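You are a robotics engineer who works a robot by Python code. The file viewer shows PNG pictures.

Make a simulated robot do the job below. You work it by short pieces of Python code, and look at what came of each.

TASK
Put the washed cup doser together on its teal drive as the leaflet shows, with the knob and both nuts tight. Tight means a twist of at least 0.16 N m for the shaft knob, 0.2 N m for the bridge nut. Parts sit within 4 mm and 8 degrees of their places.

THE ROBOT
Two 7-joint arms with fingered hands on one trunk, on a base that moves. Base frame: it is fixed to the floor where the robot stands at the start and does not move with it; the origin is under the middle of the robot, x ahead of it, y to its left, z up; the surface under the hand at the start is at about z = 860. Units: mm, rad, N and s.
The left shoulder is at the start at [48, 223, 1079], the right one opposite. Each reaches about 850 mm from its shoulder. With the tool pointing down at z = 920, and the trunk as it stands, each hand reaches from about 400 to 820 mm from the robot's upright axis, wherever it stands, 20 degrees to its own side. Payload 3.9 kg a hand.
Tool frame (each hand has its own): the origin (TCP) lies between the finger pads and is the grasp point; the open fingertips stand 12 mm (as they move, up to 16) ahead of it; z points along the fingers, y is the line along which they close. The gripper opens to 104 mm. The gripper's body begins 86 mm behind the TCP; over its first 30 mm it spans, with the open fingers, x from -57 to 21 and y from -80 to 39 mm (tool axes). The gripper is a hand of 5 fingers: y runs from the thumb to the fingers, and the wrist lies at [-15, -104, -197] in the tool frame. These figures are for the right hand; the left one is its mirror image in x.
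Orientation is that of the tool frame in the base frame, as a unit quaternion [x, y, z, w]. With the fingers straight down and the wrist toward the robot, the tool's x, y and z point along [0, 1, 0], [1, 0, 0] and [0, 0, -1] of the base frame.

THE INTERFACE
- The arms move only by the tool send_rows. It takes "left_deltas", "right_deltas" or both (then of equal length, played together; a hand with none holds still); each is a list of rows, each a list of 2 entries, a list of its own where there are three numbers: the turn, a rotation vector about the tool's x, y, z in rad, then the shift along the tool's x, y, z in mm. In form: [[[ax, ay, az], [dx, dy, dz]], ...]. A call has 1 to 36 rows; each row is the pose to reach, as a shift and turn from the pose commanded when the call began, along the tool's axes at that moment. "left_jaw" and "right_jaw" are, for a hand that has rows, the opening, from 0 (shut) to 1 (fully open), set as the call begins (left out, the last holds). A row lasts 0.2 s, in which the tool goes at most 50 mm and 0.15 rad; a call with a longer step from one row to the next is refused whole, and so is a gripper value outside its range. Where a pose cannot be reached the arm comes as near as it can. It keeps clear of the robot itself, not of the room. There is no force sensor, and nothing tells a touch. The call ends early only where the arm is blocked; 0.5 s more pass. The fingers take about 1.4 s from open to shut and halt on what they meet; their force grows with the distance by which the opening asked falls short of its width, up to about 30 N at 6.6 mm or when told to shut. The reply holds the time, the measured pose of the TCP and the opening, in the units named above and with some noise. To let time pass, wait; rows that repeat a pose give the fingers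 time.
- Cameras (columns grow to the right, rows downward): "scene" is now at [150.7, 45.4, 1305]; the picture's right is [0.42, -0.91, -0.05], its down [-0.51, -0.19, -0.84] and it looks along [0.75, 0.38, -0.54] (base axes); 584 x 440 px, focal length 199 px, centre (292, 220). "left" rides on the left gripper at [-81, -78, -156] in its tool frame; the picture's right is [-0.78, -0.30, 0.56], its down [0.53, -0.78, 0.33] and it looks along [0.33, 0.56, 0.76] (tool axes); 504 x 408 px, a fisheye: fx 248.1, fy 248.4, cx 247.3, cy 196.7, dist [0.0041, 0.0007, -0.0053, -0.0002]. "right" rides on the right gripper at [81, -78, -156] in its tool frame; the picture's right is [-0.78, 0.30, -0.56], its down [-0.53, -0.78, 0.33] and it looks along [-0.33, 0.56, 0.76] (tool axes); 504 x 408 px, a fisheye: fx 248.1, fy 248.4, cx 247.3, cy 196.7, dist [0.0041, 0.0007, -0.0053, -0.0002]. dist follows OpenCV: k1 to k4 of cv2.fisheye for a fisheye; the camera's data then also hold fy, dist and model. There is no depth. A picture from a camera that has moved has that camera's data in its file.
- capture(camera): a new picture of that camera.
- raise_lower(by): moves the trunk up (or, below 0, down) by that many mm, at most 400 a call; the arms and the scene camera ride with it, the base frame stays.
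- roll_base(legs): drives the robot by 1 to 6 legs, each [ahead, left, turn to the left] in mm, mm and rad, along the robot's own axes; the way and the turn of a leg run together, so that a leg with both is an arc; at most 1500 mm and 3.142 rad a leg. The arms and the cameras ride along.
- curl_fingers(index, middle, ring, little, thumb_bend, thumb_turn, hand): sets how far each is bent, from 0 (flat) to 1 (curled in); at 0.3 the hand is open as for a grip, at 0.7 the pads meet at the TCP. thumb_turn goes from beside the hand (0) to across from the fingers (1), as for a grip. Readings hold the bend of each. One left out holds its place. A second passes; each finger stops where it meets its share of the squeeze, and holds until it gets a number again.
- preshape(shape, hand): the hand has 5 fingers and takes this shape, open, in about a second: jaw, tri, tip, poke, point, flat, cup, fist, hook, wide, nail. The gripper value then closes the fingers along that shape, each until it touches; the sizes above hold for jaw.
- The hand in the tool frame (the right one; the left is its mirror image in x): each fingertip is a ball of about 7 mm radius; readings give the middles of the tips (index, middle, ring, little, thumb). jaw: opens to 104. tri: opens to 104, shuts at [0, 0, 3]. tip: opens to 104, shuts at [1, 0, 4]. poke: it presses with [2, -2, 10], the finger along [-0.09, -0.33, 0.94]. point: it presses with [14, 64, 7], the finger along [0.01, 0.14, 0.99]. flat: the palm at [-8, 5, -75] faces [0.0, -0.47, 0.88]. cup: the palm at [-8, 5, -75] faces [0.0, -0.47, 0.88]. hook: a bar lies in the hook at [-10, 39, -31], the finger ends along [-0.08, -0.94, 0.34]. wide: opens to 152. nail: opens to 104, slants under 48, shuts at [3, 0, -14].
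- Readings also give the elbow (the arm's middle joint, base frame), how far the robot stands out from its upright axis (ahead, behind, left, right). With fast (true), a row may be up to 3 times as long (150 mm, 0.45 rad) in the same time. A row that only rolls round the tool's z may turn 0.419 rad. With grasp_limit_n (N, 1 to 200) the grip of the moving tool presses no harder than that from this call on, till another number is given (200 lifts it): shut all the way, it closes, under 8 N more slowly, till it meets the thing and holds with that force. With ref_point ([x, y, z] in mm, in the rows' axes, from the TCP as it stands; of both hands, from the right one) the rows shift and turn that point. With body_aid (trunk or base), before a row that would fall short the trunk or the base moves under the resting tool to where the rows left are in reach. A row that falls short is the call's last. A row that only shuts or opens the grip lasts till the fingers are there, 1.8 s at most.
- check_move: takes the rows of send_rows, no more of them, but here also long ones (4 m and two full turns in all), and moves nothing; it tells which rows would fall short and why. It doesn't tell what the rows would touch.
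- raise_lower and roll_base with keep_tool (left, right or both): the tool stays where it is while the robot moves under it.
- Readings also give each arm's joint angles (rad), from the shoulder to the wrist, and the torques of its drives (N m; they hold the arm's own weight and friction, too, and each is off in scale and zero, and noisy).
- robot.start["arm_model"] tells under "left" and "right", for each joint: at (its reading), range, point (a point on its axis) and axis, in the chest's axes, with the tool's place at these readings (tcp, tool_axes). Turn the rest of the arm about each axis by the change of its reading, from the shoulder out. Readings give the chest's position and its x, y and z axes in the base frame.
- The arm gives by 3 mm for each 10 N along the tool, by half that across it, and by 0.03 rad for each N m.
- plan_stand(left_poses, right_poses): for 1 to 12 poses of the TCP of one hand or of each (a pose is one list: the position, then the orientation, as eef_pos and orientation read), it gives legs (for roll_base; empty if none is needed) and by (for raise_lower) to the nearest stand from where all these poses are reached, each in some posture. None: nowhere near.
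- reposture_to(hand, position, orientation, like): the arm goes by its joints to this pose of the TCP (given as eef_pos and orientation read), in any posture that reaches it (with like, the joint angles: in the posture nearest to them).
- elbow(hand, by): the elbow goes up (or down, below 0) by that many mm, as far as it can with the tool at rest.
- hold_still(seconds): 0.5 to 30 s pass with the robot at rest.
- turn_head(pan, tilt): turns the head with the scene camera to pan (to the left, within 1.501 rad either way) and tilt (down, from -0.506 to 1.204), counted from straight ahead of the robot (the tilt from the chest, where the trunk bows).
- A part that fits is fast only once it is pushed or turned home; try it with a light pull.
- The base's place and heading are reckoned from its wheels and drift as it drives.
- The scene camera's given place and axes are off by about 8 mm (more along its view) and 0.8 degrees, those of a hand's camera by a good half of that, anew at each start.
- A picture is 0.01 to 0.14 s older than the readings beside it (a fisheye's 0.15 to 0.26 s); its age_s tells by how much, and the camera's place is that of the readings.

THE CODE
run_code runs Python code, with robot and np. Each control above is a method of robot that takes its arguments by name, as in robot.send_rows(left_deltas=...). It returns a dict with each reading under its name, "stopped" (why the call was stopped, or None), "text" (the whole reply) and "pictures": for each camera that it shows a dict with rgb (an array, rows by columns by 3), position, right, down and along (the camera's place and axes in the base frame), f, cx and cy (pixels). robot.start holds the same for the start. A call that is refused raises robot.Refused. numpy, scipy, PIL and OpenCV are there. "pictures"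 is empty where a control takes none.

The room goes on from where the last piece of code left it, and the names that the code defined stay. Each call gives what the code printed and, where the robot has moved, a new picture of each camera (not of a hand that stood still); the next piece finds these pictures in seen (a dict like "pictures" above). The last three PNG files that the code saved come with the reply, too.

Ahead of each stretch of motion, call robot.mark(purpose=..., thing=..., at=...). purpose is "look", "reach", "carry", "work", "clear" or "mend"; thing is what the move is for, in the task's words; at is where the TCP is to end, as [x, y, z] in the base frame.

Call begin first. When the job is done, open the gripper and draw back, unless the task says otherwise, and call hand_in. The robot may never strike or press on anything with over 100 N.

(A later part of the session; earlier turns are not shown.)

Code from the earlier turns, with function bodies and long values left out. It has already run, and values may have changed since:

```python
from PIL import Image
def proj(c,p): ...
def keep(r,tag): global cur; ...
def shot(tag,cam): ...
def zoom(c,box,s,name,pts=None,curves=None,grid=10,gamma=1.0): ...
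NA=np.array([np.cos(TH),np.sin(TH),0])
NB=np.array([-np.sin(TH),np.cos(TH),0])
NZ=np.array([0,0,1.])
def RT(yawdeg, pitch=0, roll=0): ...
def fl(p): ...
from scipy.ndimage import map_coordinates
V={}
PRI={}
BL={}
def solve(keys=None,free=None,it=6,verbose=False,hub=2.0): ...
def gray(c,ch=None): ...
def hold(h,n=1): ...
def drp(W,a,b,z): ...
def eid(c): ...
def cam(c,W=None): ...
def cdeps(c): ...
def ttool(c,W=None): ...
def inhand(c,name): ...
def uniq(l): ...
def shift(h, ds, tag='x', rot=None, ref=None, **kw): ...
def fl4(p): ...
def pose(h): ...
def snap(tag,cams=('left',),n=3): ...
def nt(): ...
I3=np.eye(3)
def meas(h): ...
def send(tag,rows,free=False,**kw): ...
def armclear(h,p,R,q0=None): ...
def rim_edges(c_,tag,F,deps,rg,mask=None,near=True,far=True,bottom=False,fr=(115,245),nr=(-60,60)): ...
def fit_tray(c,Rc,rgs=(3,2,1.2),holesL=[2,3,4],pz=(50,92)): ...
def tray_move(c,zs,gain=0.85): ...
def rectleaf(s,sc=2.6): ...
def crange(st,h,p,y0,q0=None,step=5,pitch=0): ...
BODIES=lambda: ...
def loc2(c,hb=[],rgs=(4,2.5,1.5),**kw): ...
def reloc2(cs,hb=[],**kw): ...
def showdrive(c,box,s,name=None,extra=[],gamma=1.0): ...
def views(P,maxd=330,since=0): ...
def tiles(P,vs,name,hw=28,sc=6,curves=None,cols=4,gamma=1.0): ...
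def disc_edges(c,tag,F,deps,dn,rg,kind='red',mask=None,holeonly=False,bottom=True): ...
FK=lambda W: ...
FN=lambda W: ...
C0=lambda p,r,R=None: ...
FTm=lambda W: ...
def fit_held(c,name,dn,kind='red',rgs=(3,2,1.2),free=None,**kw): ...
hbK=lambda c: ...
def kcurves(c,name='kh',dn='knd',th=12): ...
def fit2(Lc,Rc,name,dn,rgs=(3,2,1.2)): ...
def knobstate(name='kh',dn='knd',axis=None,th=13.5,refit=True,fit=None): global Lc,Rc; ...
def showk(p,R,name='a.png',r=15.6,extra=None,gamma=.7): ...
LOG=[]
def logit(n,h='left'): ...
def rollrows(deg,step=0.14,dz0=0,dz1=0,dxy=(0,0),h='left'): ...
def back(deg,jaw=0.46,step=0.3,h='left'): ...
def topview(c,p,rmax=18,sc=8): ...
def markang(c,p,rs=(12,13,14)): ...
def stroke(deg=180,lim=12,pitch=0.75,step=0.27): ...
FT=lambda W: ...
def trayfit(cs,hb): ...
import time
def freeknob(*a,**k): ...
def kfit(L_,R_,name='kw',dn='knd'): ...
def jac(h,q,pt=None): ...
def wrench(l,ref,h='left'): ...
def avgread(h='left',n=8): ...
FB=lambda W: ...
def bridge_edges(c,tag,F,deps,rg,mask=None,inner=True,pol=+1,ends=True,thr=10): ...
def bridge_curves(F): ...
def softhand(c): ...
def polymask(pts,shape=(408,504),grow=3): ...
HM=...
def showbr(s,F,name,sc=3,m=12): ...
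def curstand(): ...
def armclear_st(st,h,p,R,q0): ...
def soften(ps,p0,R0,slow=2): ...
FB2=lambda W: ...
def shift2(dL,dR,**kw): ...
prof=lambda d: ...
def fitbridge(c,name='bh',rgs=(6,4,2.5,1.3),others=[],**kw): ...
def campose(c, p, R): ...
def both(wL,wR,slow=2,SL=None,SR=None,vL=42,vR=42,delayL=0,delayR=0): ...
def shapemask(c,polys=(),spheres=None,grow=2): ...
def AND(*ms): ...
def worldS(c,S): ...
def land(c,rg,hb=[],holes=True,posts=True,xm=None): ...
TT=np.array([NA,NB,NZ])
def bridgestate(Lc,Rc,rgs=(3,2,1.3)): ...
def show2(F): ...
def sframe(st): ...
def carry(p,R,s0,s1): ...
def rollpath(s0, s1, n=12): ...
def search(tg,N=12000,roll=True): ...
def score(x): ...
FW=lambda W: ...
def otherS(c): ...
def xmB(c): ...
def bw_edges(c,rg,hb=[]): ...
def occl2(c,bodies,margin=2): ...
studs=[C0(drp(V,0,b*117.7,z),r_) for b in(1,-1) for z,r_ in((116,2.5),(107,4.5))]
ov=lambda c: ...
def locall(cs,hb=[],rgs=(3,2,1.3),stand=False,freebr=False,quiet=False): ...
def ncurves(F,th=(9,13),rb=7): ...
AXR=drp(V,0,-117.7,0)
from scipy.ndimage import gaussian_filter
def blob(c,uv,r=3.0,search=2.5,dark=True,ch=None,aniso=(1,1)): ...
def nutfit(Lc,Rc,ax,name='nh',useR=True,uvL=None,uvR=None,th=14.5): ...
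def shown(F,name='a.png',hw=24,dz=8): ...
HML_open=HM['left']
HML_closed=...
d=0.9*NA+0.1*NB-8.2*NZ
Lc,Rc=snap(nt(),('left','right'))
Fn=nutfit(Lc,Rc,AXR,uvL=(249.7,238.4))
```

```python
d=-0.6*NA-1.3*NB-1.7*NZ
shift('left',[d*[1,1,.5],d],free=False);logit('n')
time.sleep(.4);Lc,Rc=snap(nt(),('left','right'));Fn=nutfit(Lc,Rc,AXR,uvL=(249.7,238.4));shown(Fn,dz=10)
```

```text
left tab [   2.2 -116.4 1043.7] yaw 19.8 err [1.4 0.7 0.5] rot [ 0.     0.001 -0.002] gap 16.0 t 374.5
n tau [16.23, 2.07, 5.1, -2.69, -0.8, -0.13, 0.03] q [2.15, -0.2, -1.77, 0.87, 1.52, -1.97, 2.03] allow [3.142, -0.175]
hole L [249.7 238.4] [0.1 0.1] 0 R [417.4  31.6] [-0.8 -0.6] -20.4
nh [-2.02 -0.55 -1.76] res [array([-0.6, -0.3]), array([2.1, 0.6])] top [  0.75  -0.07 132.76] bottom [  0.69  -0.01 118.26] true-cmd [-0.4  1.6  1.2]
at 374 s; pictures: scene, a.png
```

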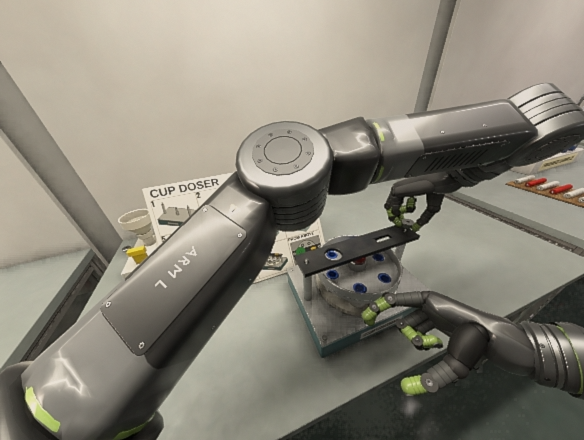

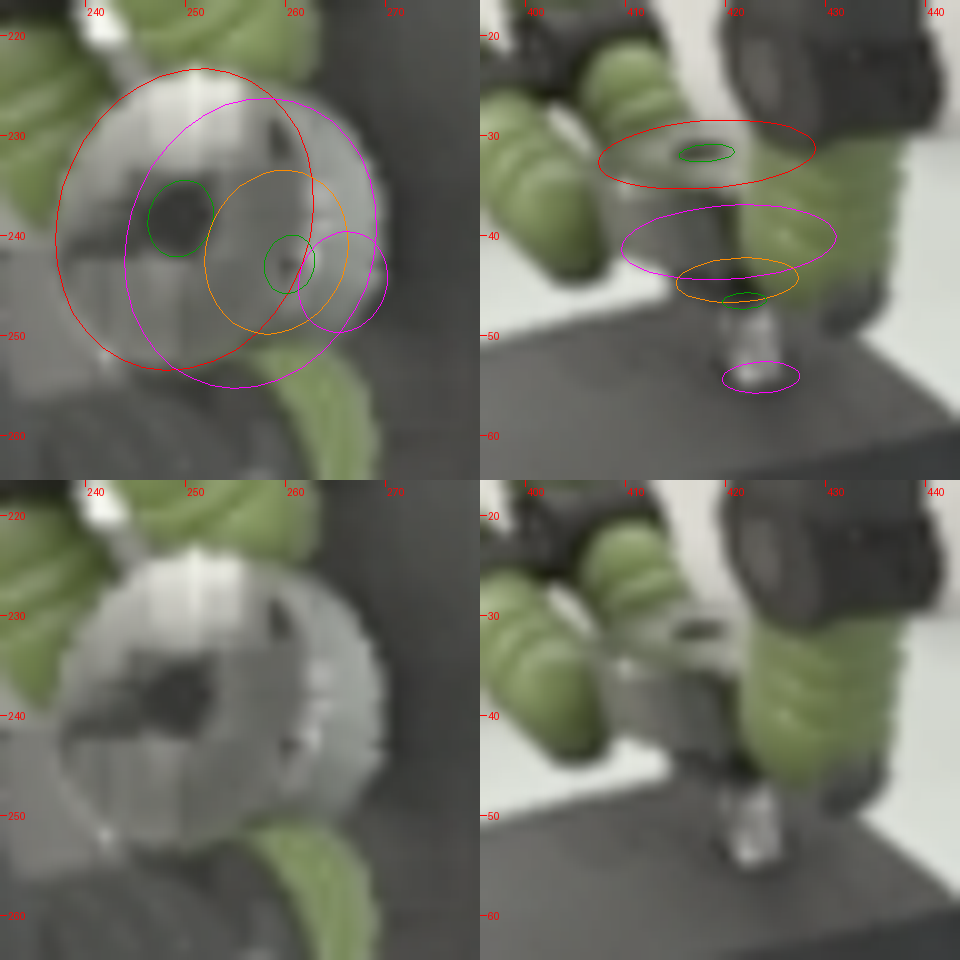

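```python
d=-0.4*NA-0.3*NB-6.8*NZ
shift('left',[d*[1,1,.3],d*[1,1,.65],d]);logit('n')
print(wrench(LOG[-1],LOG[-2]['tau']))
time.sleep(.4);Lc,Rc=snap(nt(),('left','right'));print(cur['left_fingertips'])
print(blob(Lc,(249.7,238.4),3.2))
Fn=nutfit(Lc,Rc,AXR,uvL=(249.7,238.4));shown(Fn,dz=8)
```

```text
left tab [   2.2 -116.8 1039.6] yaw 19.8 err [1.9 0.7 3.3] rot [-0.001  0.001 -0.002] gap 15.8 t 375.2
n tau [14.64, 1.34, 4.95, -2.77, -0.75, -0.05, 0.07] q [2.14, -0.2, -1.77, 0.88, 1.52, -1.97, 2.04] allow [3.316, -0.175]
(array([ 0.2, -0.6, -2.4]), array([ 0.076, -0.099,  0.078]), np.float64(0.083), array([-1. , -1.2,  0.9, -0.9, -0.5, -0.3, -0.1]))
[[-8.6, 13.6, 2.5], [8.3, 13.2, 3.4], [24.8, -4.7, -64.4], [37.3, -5.6, -69.9], [0.9, -18.8, 3.4]]
(array([247.7, 237.3]), -13.2)
hole L [249.7 238.4] [0.2 0.1] 0 R [419.3  35.7] [-0.8  0.1] -19.1
nh [-1.88 -0.42 -1.47] res [array([-0.5, -0.2]), array([1.6, 0.3])] top [  0.85  -1.   127.98] bottom [  0.79  -0.94 113.48] true-cmd [-0.   0.8  3.5]
at 375 s; pictures: scene, left, a.png
```

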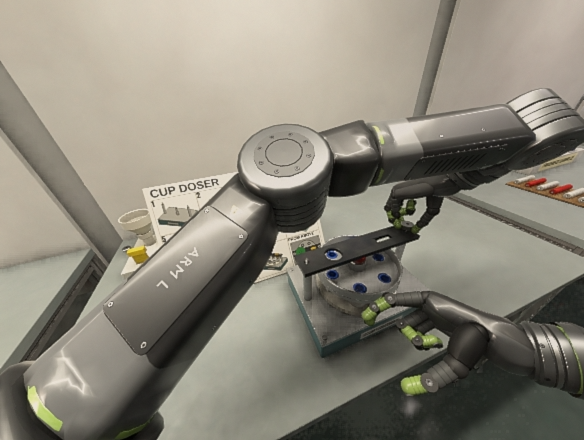

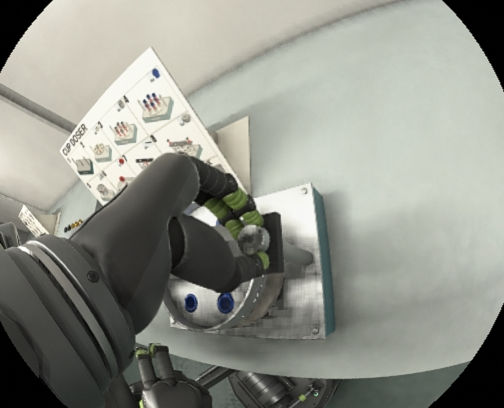

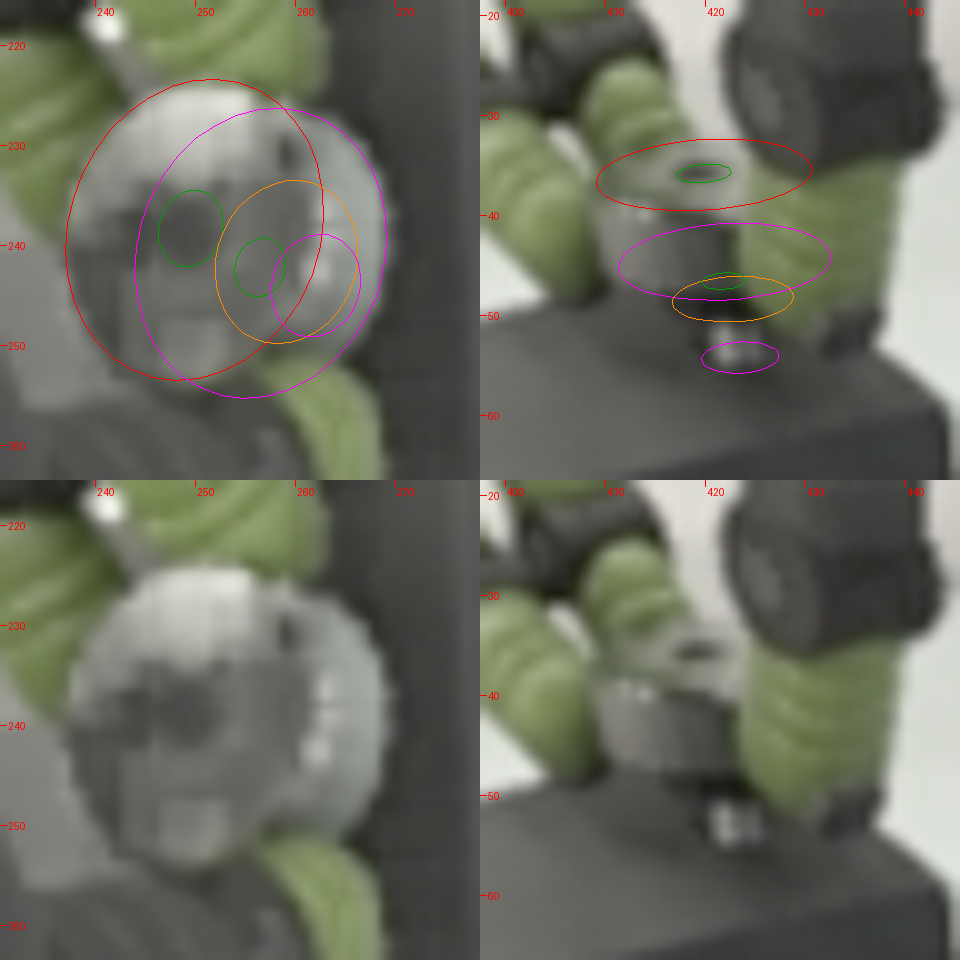

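```python
robot.mark(purpose='work',thing='bridge nut',at=fl(pose('left')[0]))
rows=rollrows(175,0.14,dz1=0.5);ref=[-1.6,-0.5,0.0]
ck=robot.check_move(**rows,ref_point=ref)['text'];print(ck[:120]);assert 'every row is in reach' in ck
ps=[(pose('left')[0],RT(y)) for y in range(20,-160,-15)];print([armclear('left',*w_)[0] for w_ in ps[::3]])
r=send('x',rows,ref_point=ref);logit('ns1');print(cur['left_fingertips'])
time.sleep(.4);Lc,Rc=snap(nt(),('left','right'));Fn=inhand(Lc,'nh');locall([Lc,Rc],hb=[(Fn(V)[0],13.5,14)]);print((TT@(Fn(V)[0]-AXR)).round(2));shown(Fn)
```

```text
every row is in reach
left fingertips at the last pose, as now bent (base frame): [[551.0, 119.0, 1033.0], [564.0, 107.0
[(np.float64(128.14969134845393), 'bridge'), (np.float64(144.98500990047128), 'postLs'), (np.float64(135.4801647924786), 'postLs'), (np.float64(117.76204102558611), 'bridge')]
left tab [   1.6 -120.4 1036.9] yaw -155.0 err [0.9 0.4 1.1] rot [-0.005  0.     0.002] gap 16.8 t 380.2
ns1 tau [17.11, -0.2, 5.05, 0.37, 0.04, 0.37, -0.08] q [1.87, 0.05, -1.25, 0.69, 2.04, -1.67, -1.15] allow [0.175, -3.142]
[[-8.9, 14.9, 4.2], [8.3, 13.2, 3.4], [24.8, -4.7, -64.4], [37.3, -5.6, -69.9], [0.9, -18.8, 3.4]]
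p122 left e [ 0.001 -0.002  0.014 -0.651  1.197  0.919] sd [0.1  0.12 0.21] n 190 rms 0.60 true-cmd [-0.6  0.7  1.2]
p122 right e [-0.     0.002  0.002  0.469 -1.18  -2.16 ] sd [0.19 0.3  0.23] n 236 rms 0.68 true-cmd [-1.  -0.9 -0.4]
[ -0.13  -0.62 125.14]
at 380 s; pictures: scene, left, a.png
```

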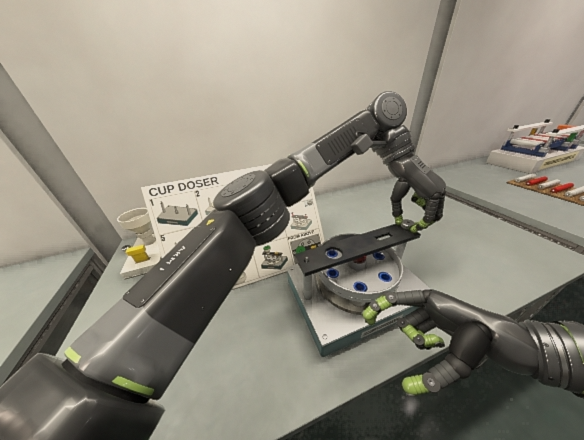

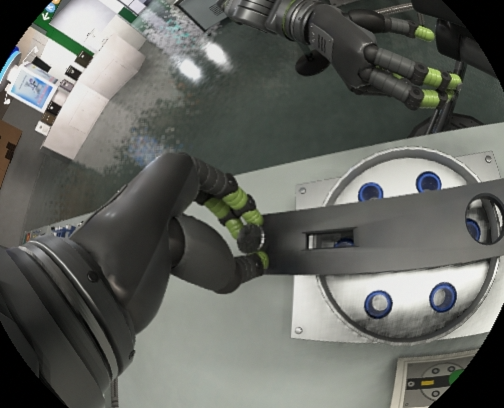

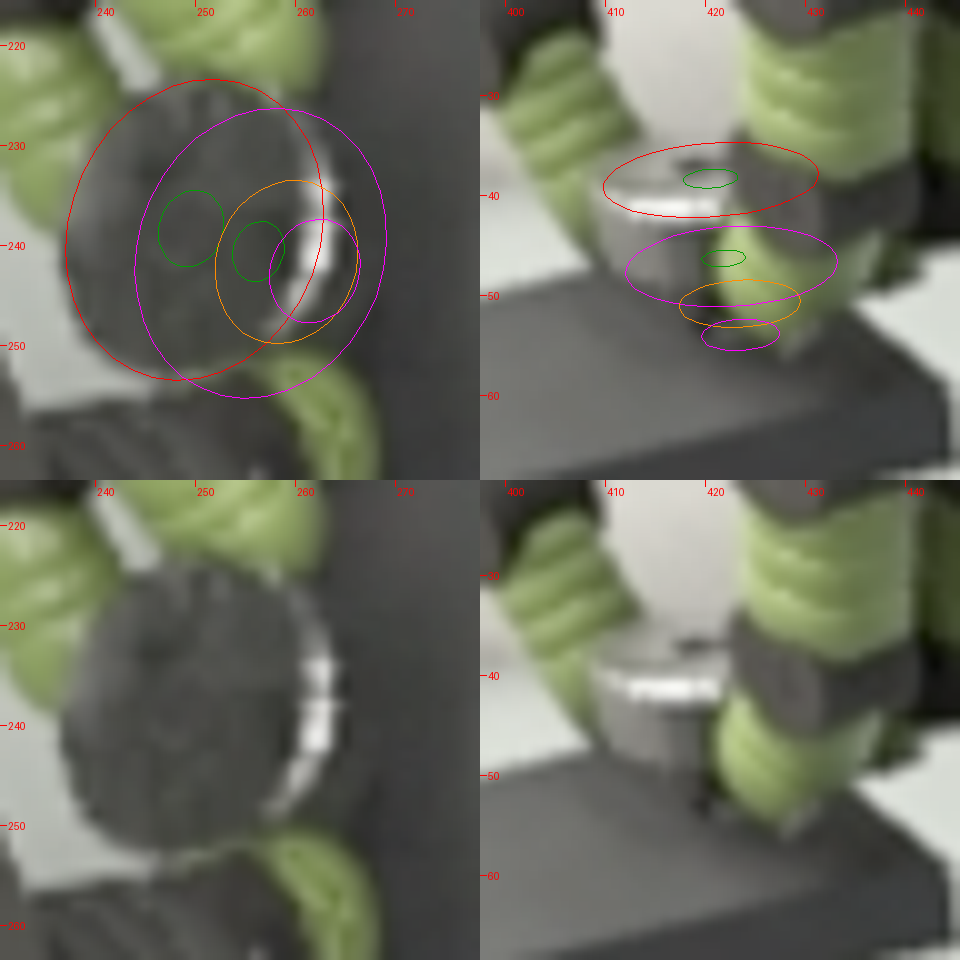

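```python
def back(deg,jaw=0.46,step=0.3,h='left',d=(0,0,0)):
    R=pose(h)[1];dt=fl4(R.T@(TT.T@np.array(d,float)))
    rows=rollrows(-deg,step,h=h);rows[h+'_deltas']=[[[0,0,0],dt]]+[[w,dt] for w,_ in rows[h+'_deltas']]
    return send('x',rows,free=True,**{h+'_jaw':jaw})
off=TT@(pose('left')[1]@np.array([-1.6,-0.5,0]));print(off)
r=back(175,jaw=0.39,step=0.33,d=(off[0],off[1],3.5));logit('nb1')
HM['left']=HML_open
def freenut(ax,z,name='nw'):
    global Lc,Rc
    time.sleep(.5);Lc,Rc=snap(nt(),('left','right'));top=ax+NZ*z;locall([Lc,Rc],hb=[(top,13.5,15)],quiet=True)
    b,sb=blob(Rc,proj(cam(Rc),top),1.5,2.5,aniso=(1.5,.7))
    zs=np.arange(z-5,z+5,.05);uv=proj(cam(Rc),ax+NZ*zs[:,None]);k=np.abs(uv[:,1]-b[1]).argmin()
    V[name]=ax+NZ*zs[k];off=TT@(V[name]-ttool(Lc)[0])
    print('nut top %.2f'%zs[k],'px',b.round(2),'dx %.1f'%(b[0]-uv[k,0]),sb,'nut-tool',off.round(2));return zs[k],off
AXR=drp(V,0.2,-117.7,0)
zN,off=freenut(AXR,126.5);shown(lambda W:(W['nw'],I3))
```

```text
[-0.221  1.662 -0.   ]
left tab [   2.  -117.8 1039.3] yaw 20.1 err [ 1.6  1.3 -0. ] rot [-0.003 -0.003  0.004] gap 40.7 t 383.1
nb1 tau [15.93, 2.09, 5.04, -2.09, -0.78, -0.14, -0.02] q [2.13, -0.2, -1.74, 0.88, 1.48, -1.99, 2.05] allow [3.142, -0.175]
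nut top 126.60 px [419.1  37.1] dx -0.2 -26.9 nut-tool [0.29 0.   0.82]
at 383 s; pictures: scene, left, a.png
```

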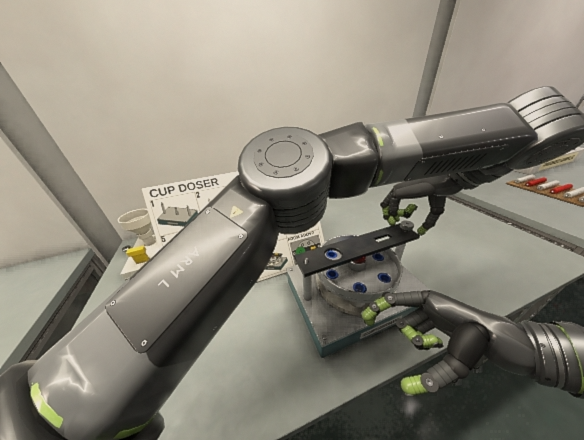

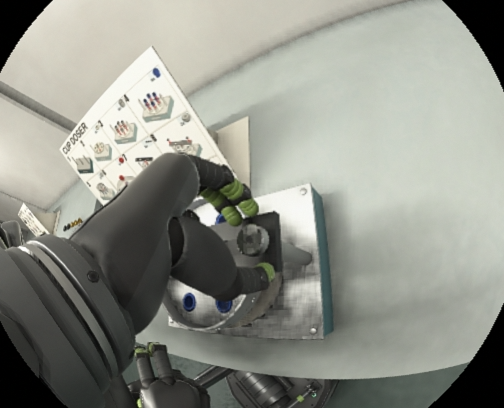

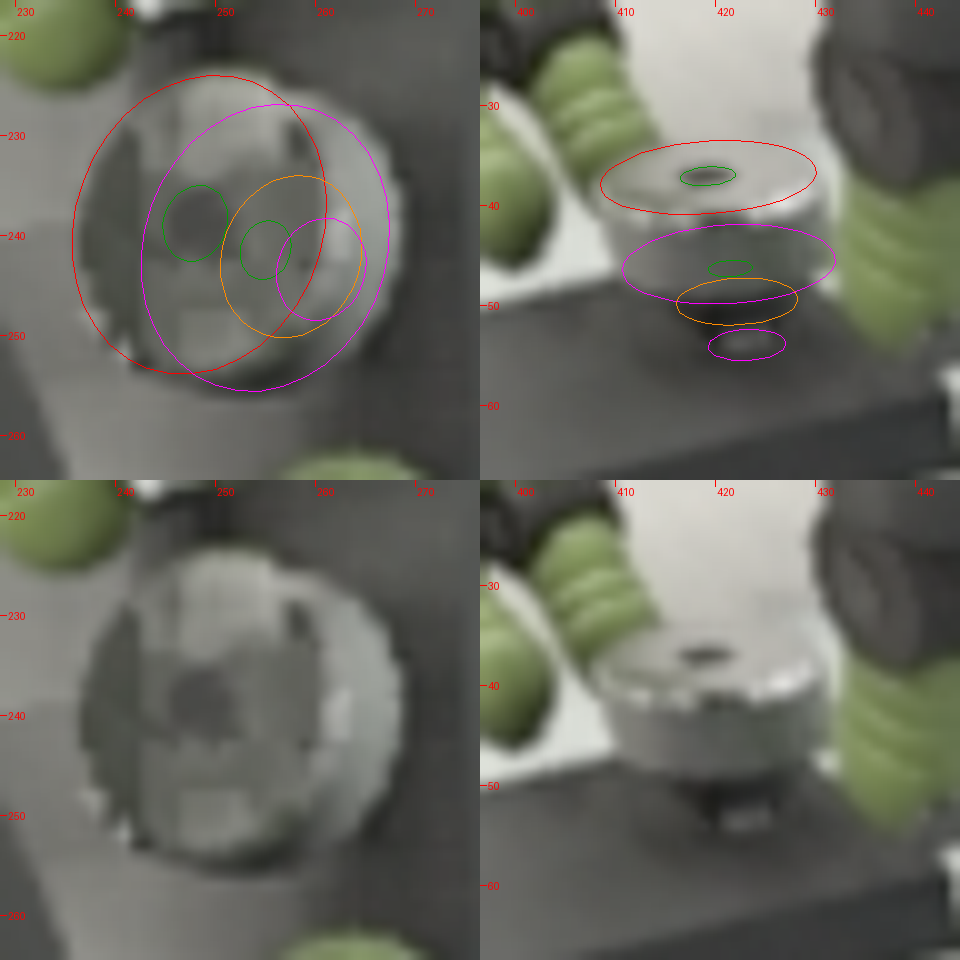

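```python
AXR=drp(V,0.1,-118.0,0);NZS=[zN]
def nutstroke(off,deg=178,lim=12,step=0.3,dz=0.0):
    d=TT.T@(off*[.6,.6,.8]+[0,0,dz])
    r=shift('left',[d]*4,left_jaw=0.0,grasp_limit_n=lim)
    if cur['left_finger_gap']>20:send('x',hold('left'),left_jaw=0.0)
    r=send('x',rollrows(deg,step));logit('ns')
    print('tips',np.array(cur['left_fingertips'])[[0,1,4],:2].ravel())
def nutloop(ax,n,deg=178,refs=None):
    global zN,off
    for i in range(n):
        nutstroke(off,deg)
        back(deg,jaw=0.39,step=0.33);z0=zN;zN,off=freenut(ax,zN-.5);NZS.append(zN)
        if len(NZS)>2 and NZS[-3]-zN<0.45:break
    print(np.round(NZS,2))
off=off+[-0.1,-0.3,0]
nutloop(AXR,4);shown(lambda W:(W['nw'],I3))
```

```text
left tab [   1.6 -119.3 1039.1] yaw 20.0 err [ 0.7 -0.4 -0.9] rot [ 0.    -0.002  0.001] gap 18.4 t 385.1
left tab [   1.  -118.8 1039.5] yaw -158.2 err [ 0.   0.1 -0.5] rot [-0.006  0.006 -0.003] gap 17.3 t 387.9
ns tau [19.35, -0.95, 6.61, 1.25, 0.77, 0.77, -0.04] q [1.86, 0.01, -1.2, 0.63, 2.0, -1.73, -1.21] allow [0.175, -3.316]
tips [ -9.7  14.6   7.8  15.1  -1.2 -18.2]
left tab [   1.1 -117.8 1040.5] yaw 20.2 err [0.2 1.1 0.5] rot [-0.004 -0.001  0.004] gap 39.5 t 391.9
nut top 126.10 px [419.31  37.77] dx -0.5 -26.8 nut-tool [-0.28  0.05 -0.32]
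left tab [   2.2 -119.2 1039.7] yaw 19.9 err [ 1.4 -0.5 -0.2] rot [-0.002 -0.001 -0.002] gap 16.0 t 394.0
left tab [   1.2 -118.2 1040.6] yaw -158.3 err [0.3 0.4 0.7] rot [-0.012  0.004 -0.006] gap 16.4 t 396.8
ns tau [19.46, 0.31, 6.42, 0.41, 0.28, 0.73, -0.09] q [1.86, 0.02, -1.19, 0.64, 2.0, -1.73, -1.21] allow [0.175, -3.316]
tips [ -8.7  14.9   9.1  14.8  -1.3 -17.7]
left tab [   2.2 -118.4 1040.8] yaw 20.2 err [1.4 0.2 1. ] rot [ 0.003 -0.     0.002] gap 39.3 t 400.8
nut top 125.60 px [419.32  38.1 ] dx -0.4 -26.3 nut-tool [-0.56  0.88 -0.97]
left tab [   3.2 -117.2 1038.5] yaw 20.2 err [ 2.4  0.9 -0.8] rot [ 0.002 -0.     0.002] gap 15.3 t 402.0
left tab [   0.9 -118.7 1038.5] yaw -158.2 err [ 0.  -0.6 -0.8] rot [-0.001  0.007 -0.004] gap 14.0 t 405.0
ns tau [18.92, 0.12, 5.54, 0.85, 0.26, 0.23, 0.04] q [1.88, 0.02, -1.23, 0.63, 2.04, -1.72, -1.21] allow [0.175, -3.316]
tips [ -9.8  14.1   9.1  14.5  -0.6 -18.7]
left tab [   1.7 -118.7 1038.3] yaw 20.0 err [ 0.9 -0.6 -1.1] rot [-0.002 -0.003 -0.001] gap 40.3 t 408.9
nut top 125.10 px [419.3   38.35] dx -0.5 -25.2 nut-tool [-1.06  0.57  0.34]
left tab [   1.9 -118.6 1038. ] yaw 19.9 err [ 1.4 -0.8 -1.4] rot [-0.    -0.001 -0.002] gap 20.7 t 411.1
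left tab [   1.9 -118.6 1038. ] yaw 19.9 err [ 1.4 -0.8 -1.3] rot [ 0.001 -0.002 -0.002] gap 21.2 t 411.6
left tab [   0.9 -118.3 1038.1] yaw -158.1 err [ 0.5 -0.5 -1.2] rot [-0.002  0.004 -0.002] gap 19.0 t 414.4
ns tau [19.44, -0.65, 6.78, 1.07, 0.72, 0.76, -0.03] q [1.87, 0.02, -1.22, 0.64, 2.03, -1.72, -1.2] allow [0.175, -3.316]
tips [ -9.6  14.5   9.   15.1  -0.8 -19.2]
left tab [   0.4 -118.7 1038.7] yaw 19.9 err [-0.  -0.8 -0.6] rot [ 0.001  0.003 -0.003] gap 40.9 t 418.5
nut top 124.60 px [420.2  38.9] dx -0.4 -24.8 nut-tool [ 1.06 -0.22 -0.47]
[126.6 126.1 125.6 125.1 124.6]
at 418 s; pictures: scene, a.png
```

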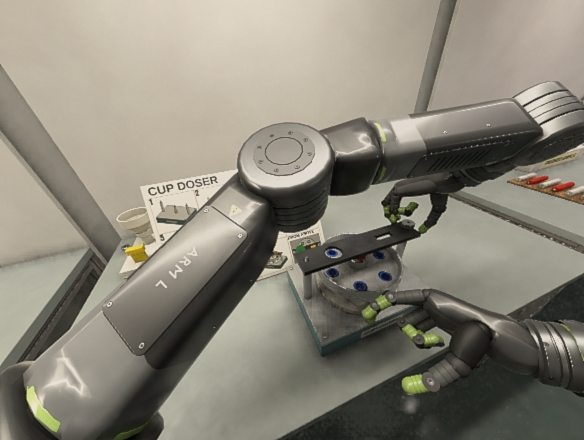

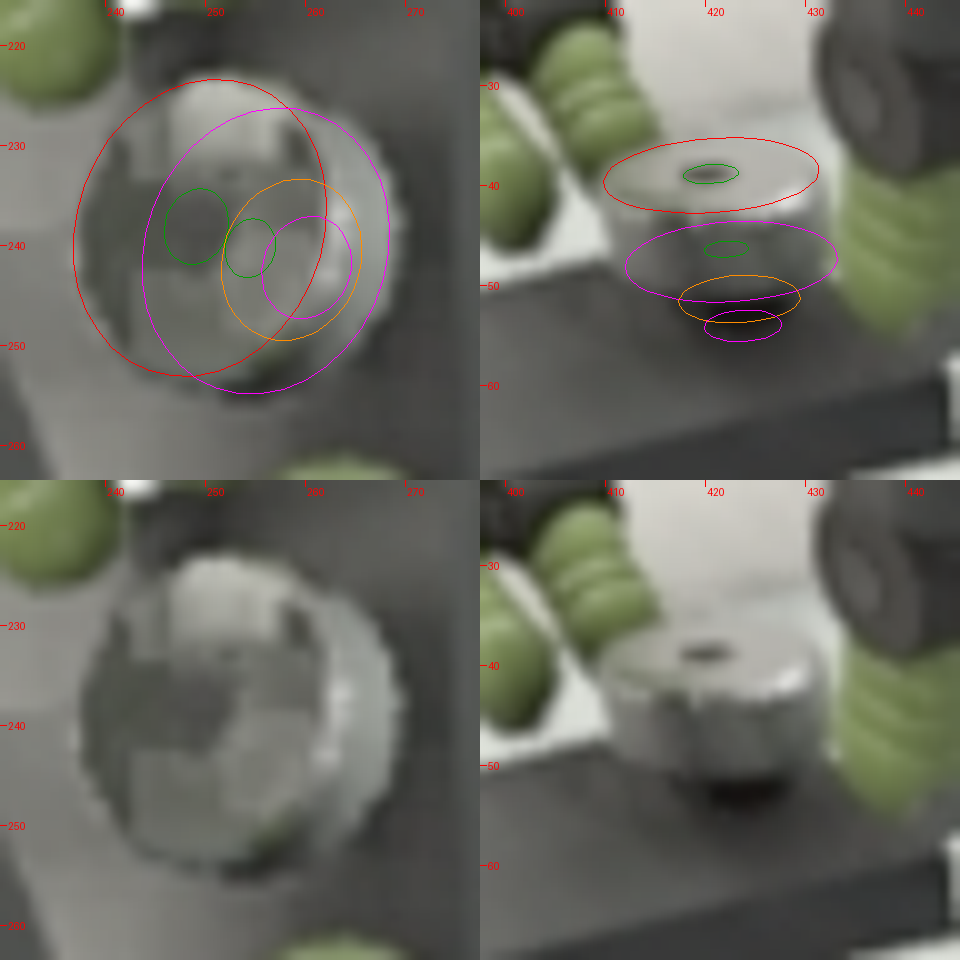

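```python
def nutz(R_,ax,z):
    b,sb=blob(R_,proj(cam(R_),ax+NZ*z),1.5,2.5,aniso=(1.5,.7));zs=np.arange(z-5,z+5,.02);uv=proj(cam(R_),ax+NZ*zs[:,None]);return round(zs[np.abs(uv[:,1]-b[1]).argmin()],2)
for t in range(123,128):
    R_=shot('p%d'%t,'right');print(t,[nutz(R_,AXR,z) for z in(124.0,125.33,126.17)])
```

```text
123 [np.float64(126.64), np.float64(126.59), np.float64(126.63)]
124 [np.float64(126.06), np.float64(126.13), np.float64(126.05)]
125 [np.float64(125.6), np.float64(125.67), np.float64(125.71)]
126 [np.float64(125.04), np.float64(125.11), np.float64(125.13)]
127 [np.float64(124.58), np.float64(124.53), np.float64(124.57)]
at 418 s; pictures: none, as the robot has not moved
```

```python
def nutloop(ax,n,deg=178):
    global zN,off
    for i in range(n):
        nutstroke(off,deg)
        prev=[l['tau'] for l in LOG[LOG0:-1] if l['n']=='ns'];w=wrench(LOG[-1],np.mean(prev,0)) if len(prev)>1 else None;print('twist',w and w[:2])
        back(deg,jaw=0.39,step=0.33);z0=zN;zN,off=freenut(ax,zN-.3);NZS.append(zN)
        if z0-zN<0.25*deg/178 or(w and w[1][2]<-0.14):break
    print(np.round(NZS,2))
LOG0=0
nutloop(AXR,6);shown(lambda W:(W['nw'],I3))
```

```text
left tab [   1.  -119.7 1037.2] yaw 19.9 err [-0.1 -1.5 -1.6] rot [ 0.001  0.001 -0.003] gap 19.0 t 421.0
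left tab [   2.7 -117.1 1038.7] yaw -157.8 err [ 1.7  1.1 -0.1] rot [0.004 0.004 0.002] gap 18.6 t 424.5
ns tau [20.87, -0.64, 7.95, 1.19, 0.93, 0.96, -0.05] q [1.87, 0.02, -1.21, 0.63, 2.01, -1.73, -1.2] allow [0.175, -3.316]
tips [ -9.5  14.9   7.2  15.7   0.6 -17. ]
twist (array([-0.4, -1.2,  3.6]), array([-0.009, -0.002, -0.03 ]))
left tab [   0.6 -118.  1040.8] yaw 20.1 err [-0.5  0.2  2. ] rot [-0.003  0.002  0.002] gap 40.7 t 428.4
nut top 124.05 px [419.65  39.44] dx -0.6 -23.3 nut-tool [ 1.41  0.26 -3.14]
left tab [   1.7 -118.4 1037.7] yaw 19.9 err [-0.1 -0.4  0.9] rot [-0.002  0.002 -0.002] gap 18.5 t 429.9
left tab [   1.4 -117.1 1037.6] yaw -158.2 err [-0.4  0.9  0.8] rot [-0.004  0.003 -0.005] gap 16.9 t 432.7
ns tau [18.68, 0.1, 5.28, 0.7, 0.13, 0.45, -0.09] q [1.86, 0.02, -1.19, 0.65, 2.0, -1.73, -1.2] allow [0.175, -3.316]
tips [ -8.9  14.2  10.2  15.6   0.2 -17.1]
twist (array([ 1. ,  0.6, -2.6]), array([ 0.021, -0.053, -0.034]))
left tab [   1.4 -118.7 1036.2] yaw 20.0 err [-0.4 -0.7 -0.6] rot [ 0.003  0.001 -0.001] gap 40.9 t 437.4
nut top 123.65 px [420.22  39.83] dx -0.4 -26.5 nut-tool [-0.24  0.59  0.81]
left tab [   3.1 -118.5 1037.4] yaw 20.0 err [ 1.5 -0.7  0.1] rot [ 0.002 -0.    -0.   ] gap 19.9 t 439.6
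left tab [   1.  -118.9 1037.2] yaw -157.9 err [-0.6 -1.  -0.1] rot [-0.002  0.002  0.002] gap 18.4 t 442.8
ns tau [19.03, -0.21, 5.78, 0.54, 0.33, 0.74, -0.09] q [1.87, 0.02, -1.22, 0.65, 2.02, -1.72, -1.2] allow [0.175, -3.316]
tips [ -8.9  15.1   9.7  14.2   1.9 -19.4]
twist (array([ 0.6, -0.6, -1.2]), array([ 0.011,  0.028, -0.02 ]))
left tab [   1.3 -118.7 1037.3] yaw 20.0 err [-0.2 -0.9 -0. ] rot [-0.    -0.001 -0.001] gap 40.4 t 446.8
nut top 123.25 px [420.24  39.85] dx -0.3 -26.1 nut-tool [ 0.09  0.6  -0.08]
left tab [   1.5 -119.1 1036. ] yaw 19.9 err [-0.1 -1.4 -1.2] rot [ 0.    -0.001 -0.003] gap 17.1 t 448.8
left tab [   3.8 -122.5 1036.8] yaw -157.6 err [ 2.3 -4.8 -0.5] rot [-0.016 -0.003  0.007] gap 16.4 t 451.9
ns tau [18.15, -0.44, 5.29, 2.44, 1.3, -2.61, 0.28] q [1.85, 0.03, -1.18, 0.66, 1.99, -1.71, -1.2] allow [0.175, -3.316]
tips [ -9.2  18.1   9.2  10.6   2.7 -15. ]
twist (array([-4.7, 14. , -1.7]), array([ 0.015, -0.041, -0.207]))
left tab [   2.6 -115.7 1037.8] yaw 20.3 err [1.1 1.9 0.5] rot [-0.005 -0.002  0.004] gap 39.7 t 455.9
nut top 123.20 px [419.92  39.98] dx -0.4 -25.1 nut-tool [-0.89 -1.97 -0.39]
[126.6  126.1  125.6  125.1  124.6  124.05 123.65 123.25 123.2 ]
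at 456 s; pictures: scene, a.png
```

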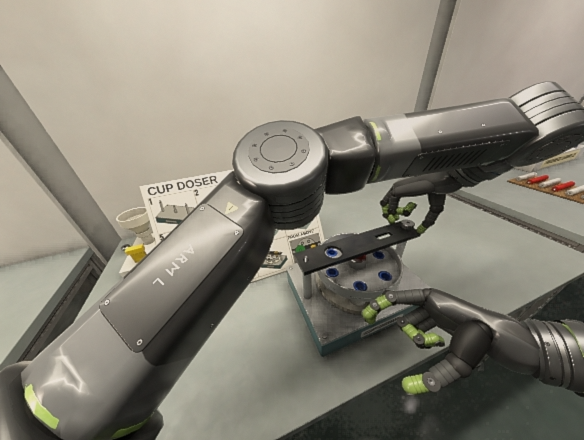

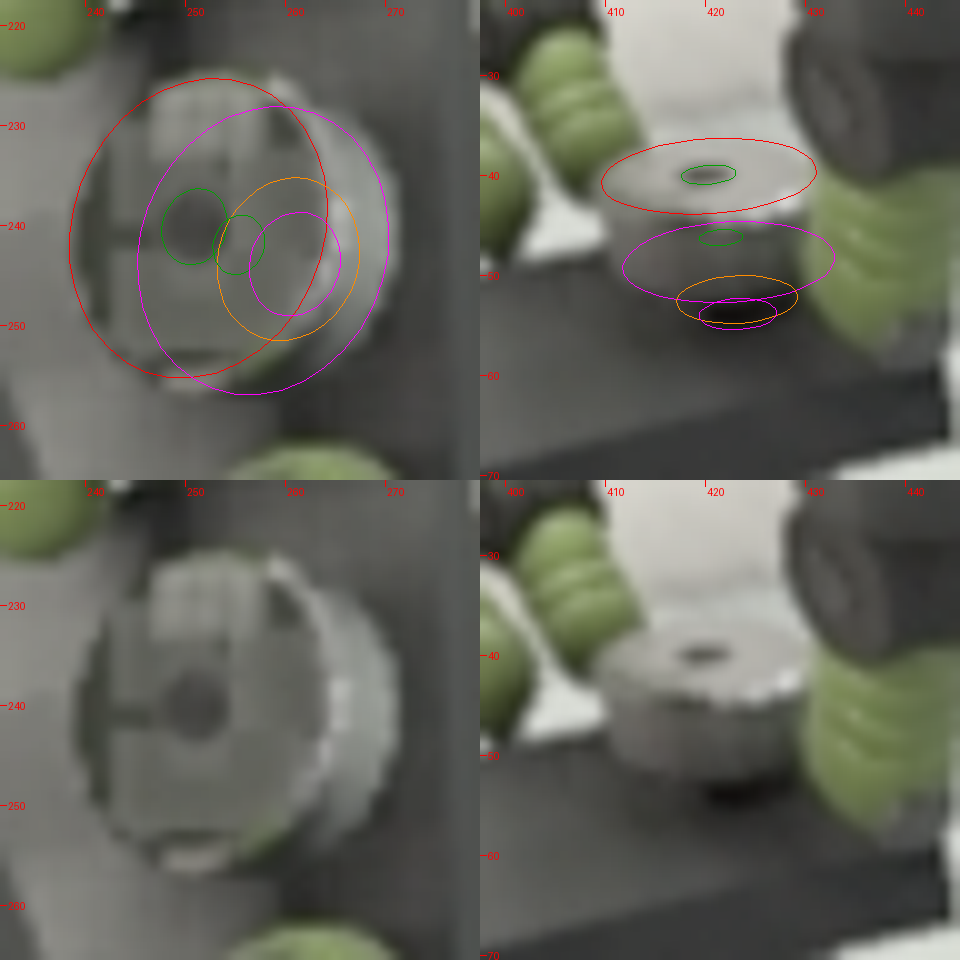

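```python
d=TT.T@np.array([-0.3,-1.0,0.0])
shift('left',[d]*4,left_jaw=0.0,grasp_limit_n=24);logit('gn')
if cur['left_finger_gap']>20:send('x',hold('left'),left_jaw=0.0)
r=send('x',rollrows(40,0.13));logit('tn');print(cur['left_fingertips'])
time.sleep(.3);Lt,Rt=snap(nt(),('left','right'))
r=send('x',hold('left'),left_jaw=0.39,free=True);logit('on')
print(wrench(LOG[-2],LOG[-1]['tau']))
zN,off=freenut(AXR,123.2);shown(lambda W:(W['nw'],I3));tiles(V['nw'],[Lt,Rt],'b.png',hw=28,sc=9,cols=2,gamma=.7)
```

```text
left tab [   2.2 -118.6 1036.6] yaw 20.1 err [ 0.7 -0.4 -0.8] rot [-0.003  0.001 -0.   ] gap 16.8 t 457.1
gn tau [16.04, 1.86, 5.47, -2.57, -0.73, -0.24, 0.05] q [2.14, -0.2, -1.75, 0.88, 1.5, -1.98, 2.05] allow [3.316, -0.175]
left tab [   1.8 -118.3 1037.1] yaw -19.8 err [ 0.3 -0.1 -0.3] rot [-0.002 -0.     0.002] gap 14.5 t 459.1
tn tau [15.8, 1.26, 7.72, -2.88, -1.41, 0.7, 0.0] q [2.16, 0.06, -1.69, 1.32, 1.38, -1.65, 1.64] allow [2.443, -0.873]
[[-9.5, 13.9, 4.5], [9.5, 12.8, 3.4], [25.0, -4.9, -65.7], [37.1, -5.9, -70.7], [-7.3, -15.7, 2.8]]
left tab [   1.8 -119.6 1036.1] yaw -20.1 err [ 0.3 -1.4 -1.2] rot [-0.001  0.001 -0.004] gap 39.8 t 460.8
on tau [16.12, 1.03, 7.87, -2.61, -0.84, 0.11, 0.02] q [2.16, 0.06, -1.69, 1.32, 1.38, -1.65, 1.64] allow [2.443, -0.873]
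(array([ 1.8, -3.2, -0.8]), array([-0.04 , -0.037, -0.186]), np.float64(0.077), array([-0.3,  0.3,  0.3,  0.8, -0.2, -0. ,  0.1]))
nut top 120.30 px [418.27  42.87] dx -3.1 -3.4 nut-tool [-0.61  0.91 -2.77]
at 461 s; pictures: scene, left, a.png, b.png
```

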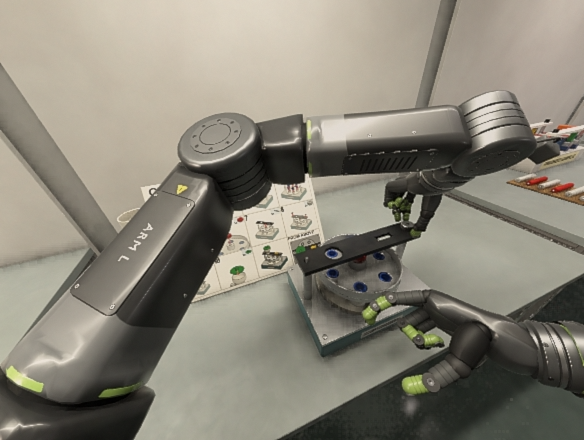

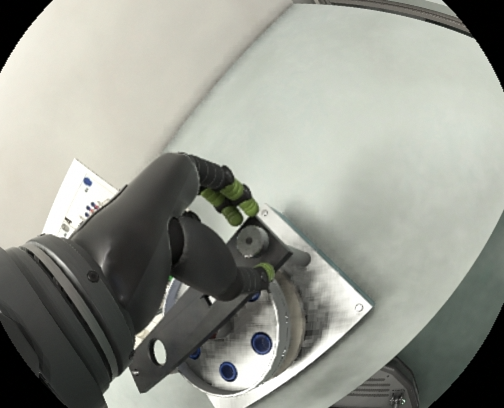

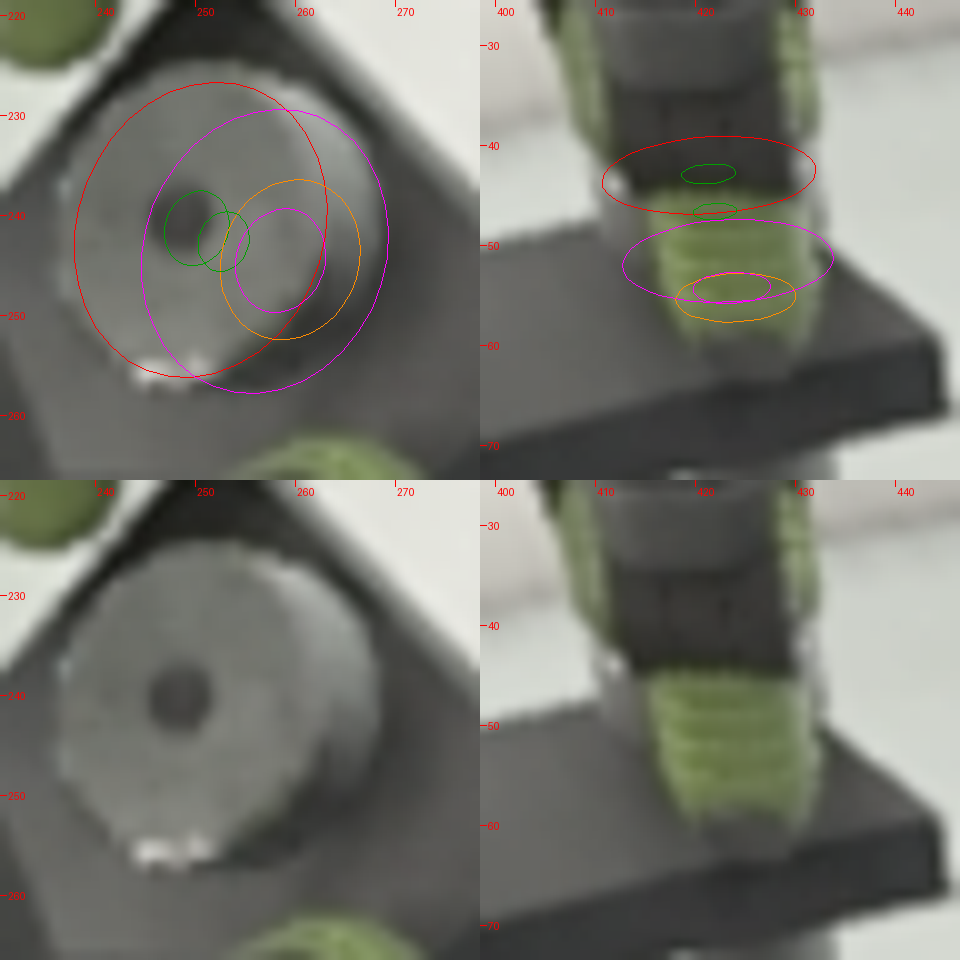

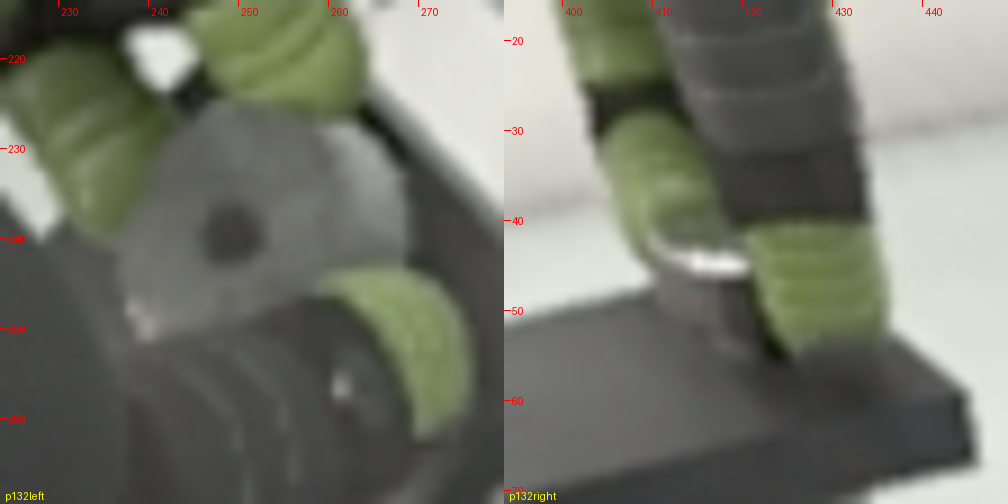

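```python
send('x',hold('left'),left_jaw=0.0,grasp_limit_n=24);logit('gn')
R=pose('left')[1];dx=TT@(R@np.array([-2.0,0,0]))
r=send('x',rollrows(80,0.14,dxy=dx[:2]));logit('tn');print(cur['left_fingertips'])
time.sleep(.3);Lt,Rt=snap(nt(),('left','right'))
tiles(AXR+NZ*123,[Lt,Rt],'b.png',hw=28,sc=9,cols=2,gamma=.7)
```

```text
left tab [   0.4 -119.3 1036.9] yaw -20.1 err [-1.2 -0.8 -0.2] rot [-0.001  0.001 -0.003] gap 17.2 t 462.2
gn tau [16.29, 1.3, 7.64, -2.29, -0.68, -0.44, -0.05] q [2.16, 0.06, -1.69, 1.32, 1.38, -1.65, 1.64] allow [2.443, -0.873]
left tab [  -7.6 -121.4 1037.6] yaw -100.5 err [-8.5 -0.9  0.5] rot [-0.008  0.004 -0.009] gap 9.7 t 464.9
tn tau [18.59, 4.59, 8.55, -5.06, -2.69, -0.26, -0.48] q [1.93, 0.32, -1.42, 1.36, 1.68, -1.18, 0.1] allow [1.047, -2.269]
[[-6.6, 4.2, 1.6], [10.6, 12.3, 2.9], [25.1, -4.3, -65.9], [37.9, -5.8, -71.1], [-9.1, -1.4, -2.0]]
at 465 s; pictures: scene, left, b.png
```

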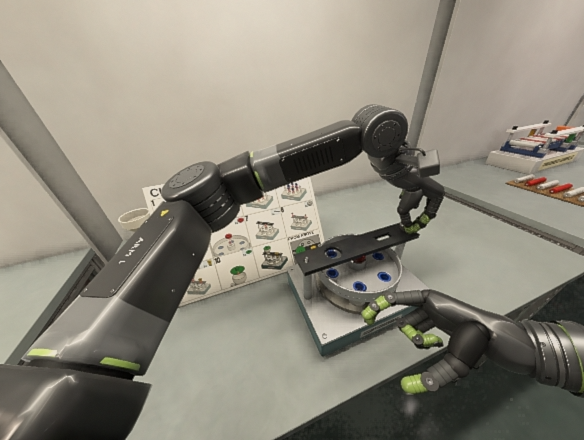

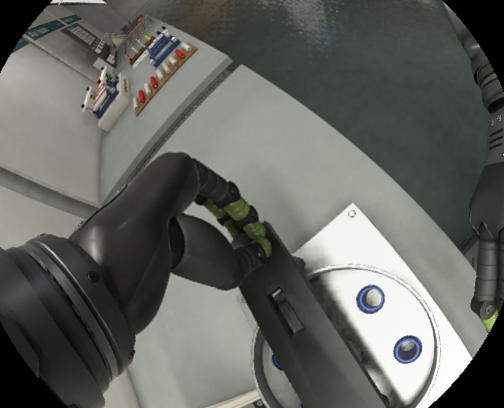

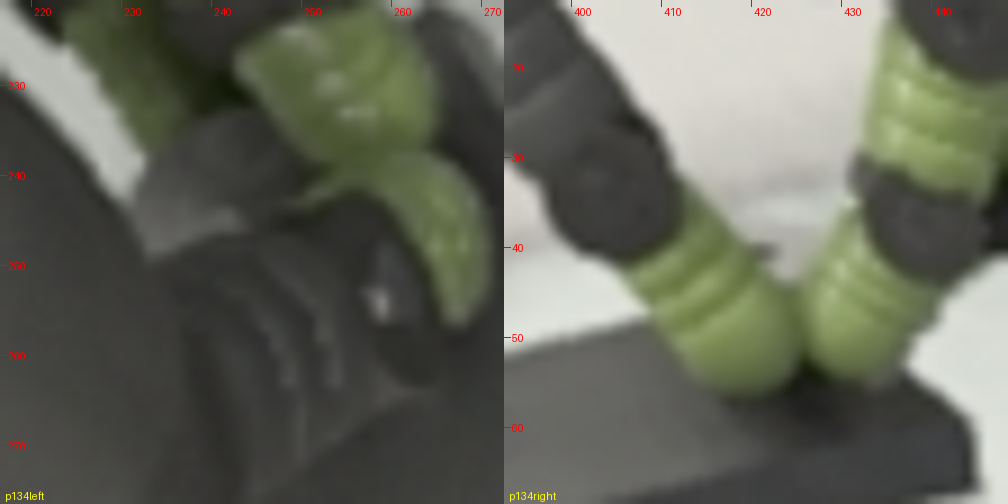

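```python
robot.mark(purpose='mend',thing='bridge nut',at=fl(pose('left')[0]))
r=send('x',hold('left'),left_jaw=0.39);logit('on')
print(wrench(LOG[-2],LOG[-1]['tau']))
zN,off=freenut(AXR,123.2);shown(lambda W:(W['nw'],I3));print(V[eid(Lc)],V[eid(Rc)],cur['left_fingertips'])
a_=np.asarray(shot('p123','right')['rgb'],float);b_=np.asarray(Rc['rgb'],float)
zoom(np.clip(128+2*(b_-a_),0,255),(200,0,504,250),3,'c.png');
```

```text
left tab [   1.5 -121.  1036.2] yaw -100.1 err [ 0.6 -0.6 -0.9] rot [-0.002  0.001 -0.002] gap 40.5 t 466.5
on tau [16.92, -0.25, 9.8, -0.76, -0.12, 0.87, 0.08] q [1.93, 0.33, -1.42, 1.35, 1.68, -1.19, 0.1] allow [1.047, -2.269]
(array([11.6,  1.5,  1.7]), array([ 0.243, -0.312,  0.02 ]), np.float64(0.073), array([ 1.2, -3.7,  0.2, -1.9, -0.5, -0.9, -0. ]))
nut top 123.20 px [420.21  40.39] dx -0.6 -28.1 nut-tool [-0.39  2.64  0.03]
[-0.    -0.002  0.001 -0.787 -0.864  0.896] [-0.002 -0.001  0.002 -1.181 -0.389 -1.421] [[-9.0, 27.3, 3.8], [9.1, 28.1, 4.4], [25.1, -6.2, -56.6], [36.7, -8.5, -62.1], [0.6, -29.2, 2.9]]
at 467 s; pictures: scene, left, a.png, c.png
```

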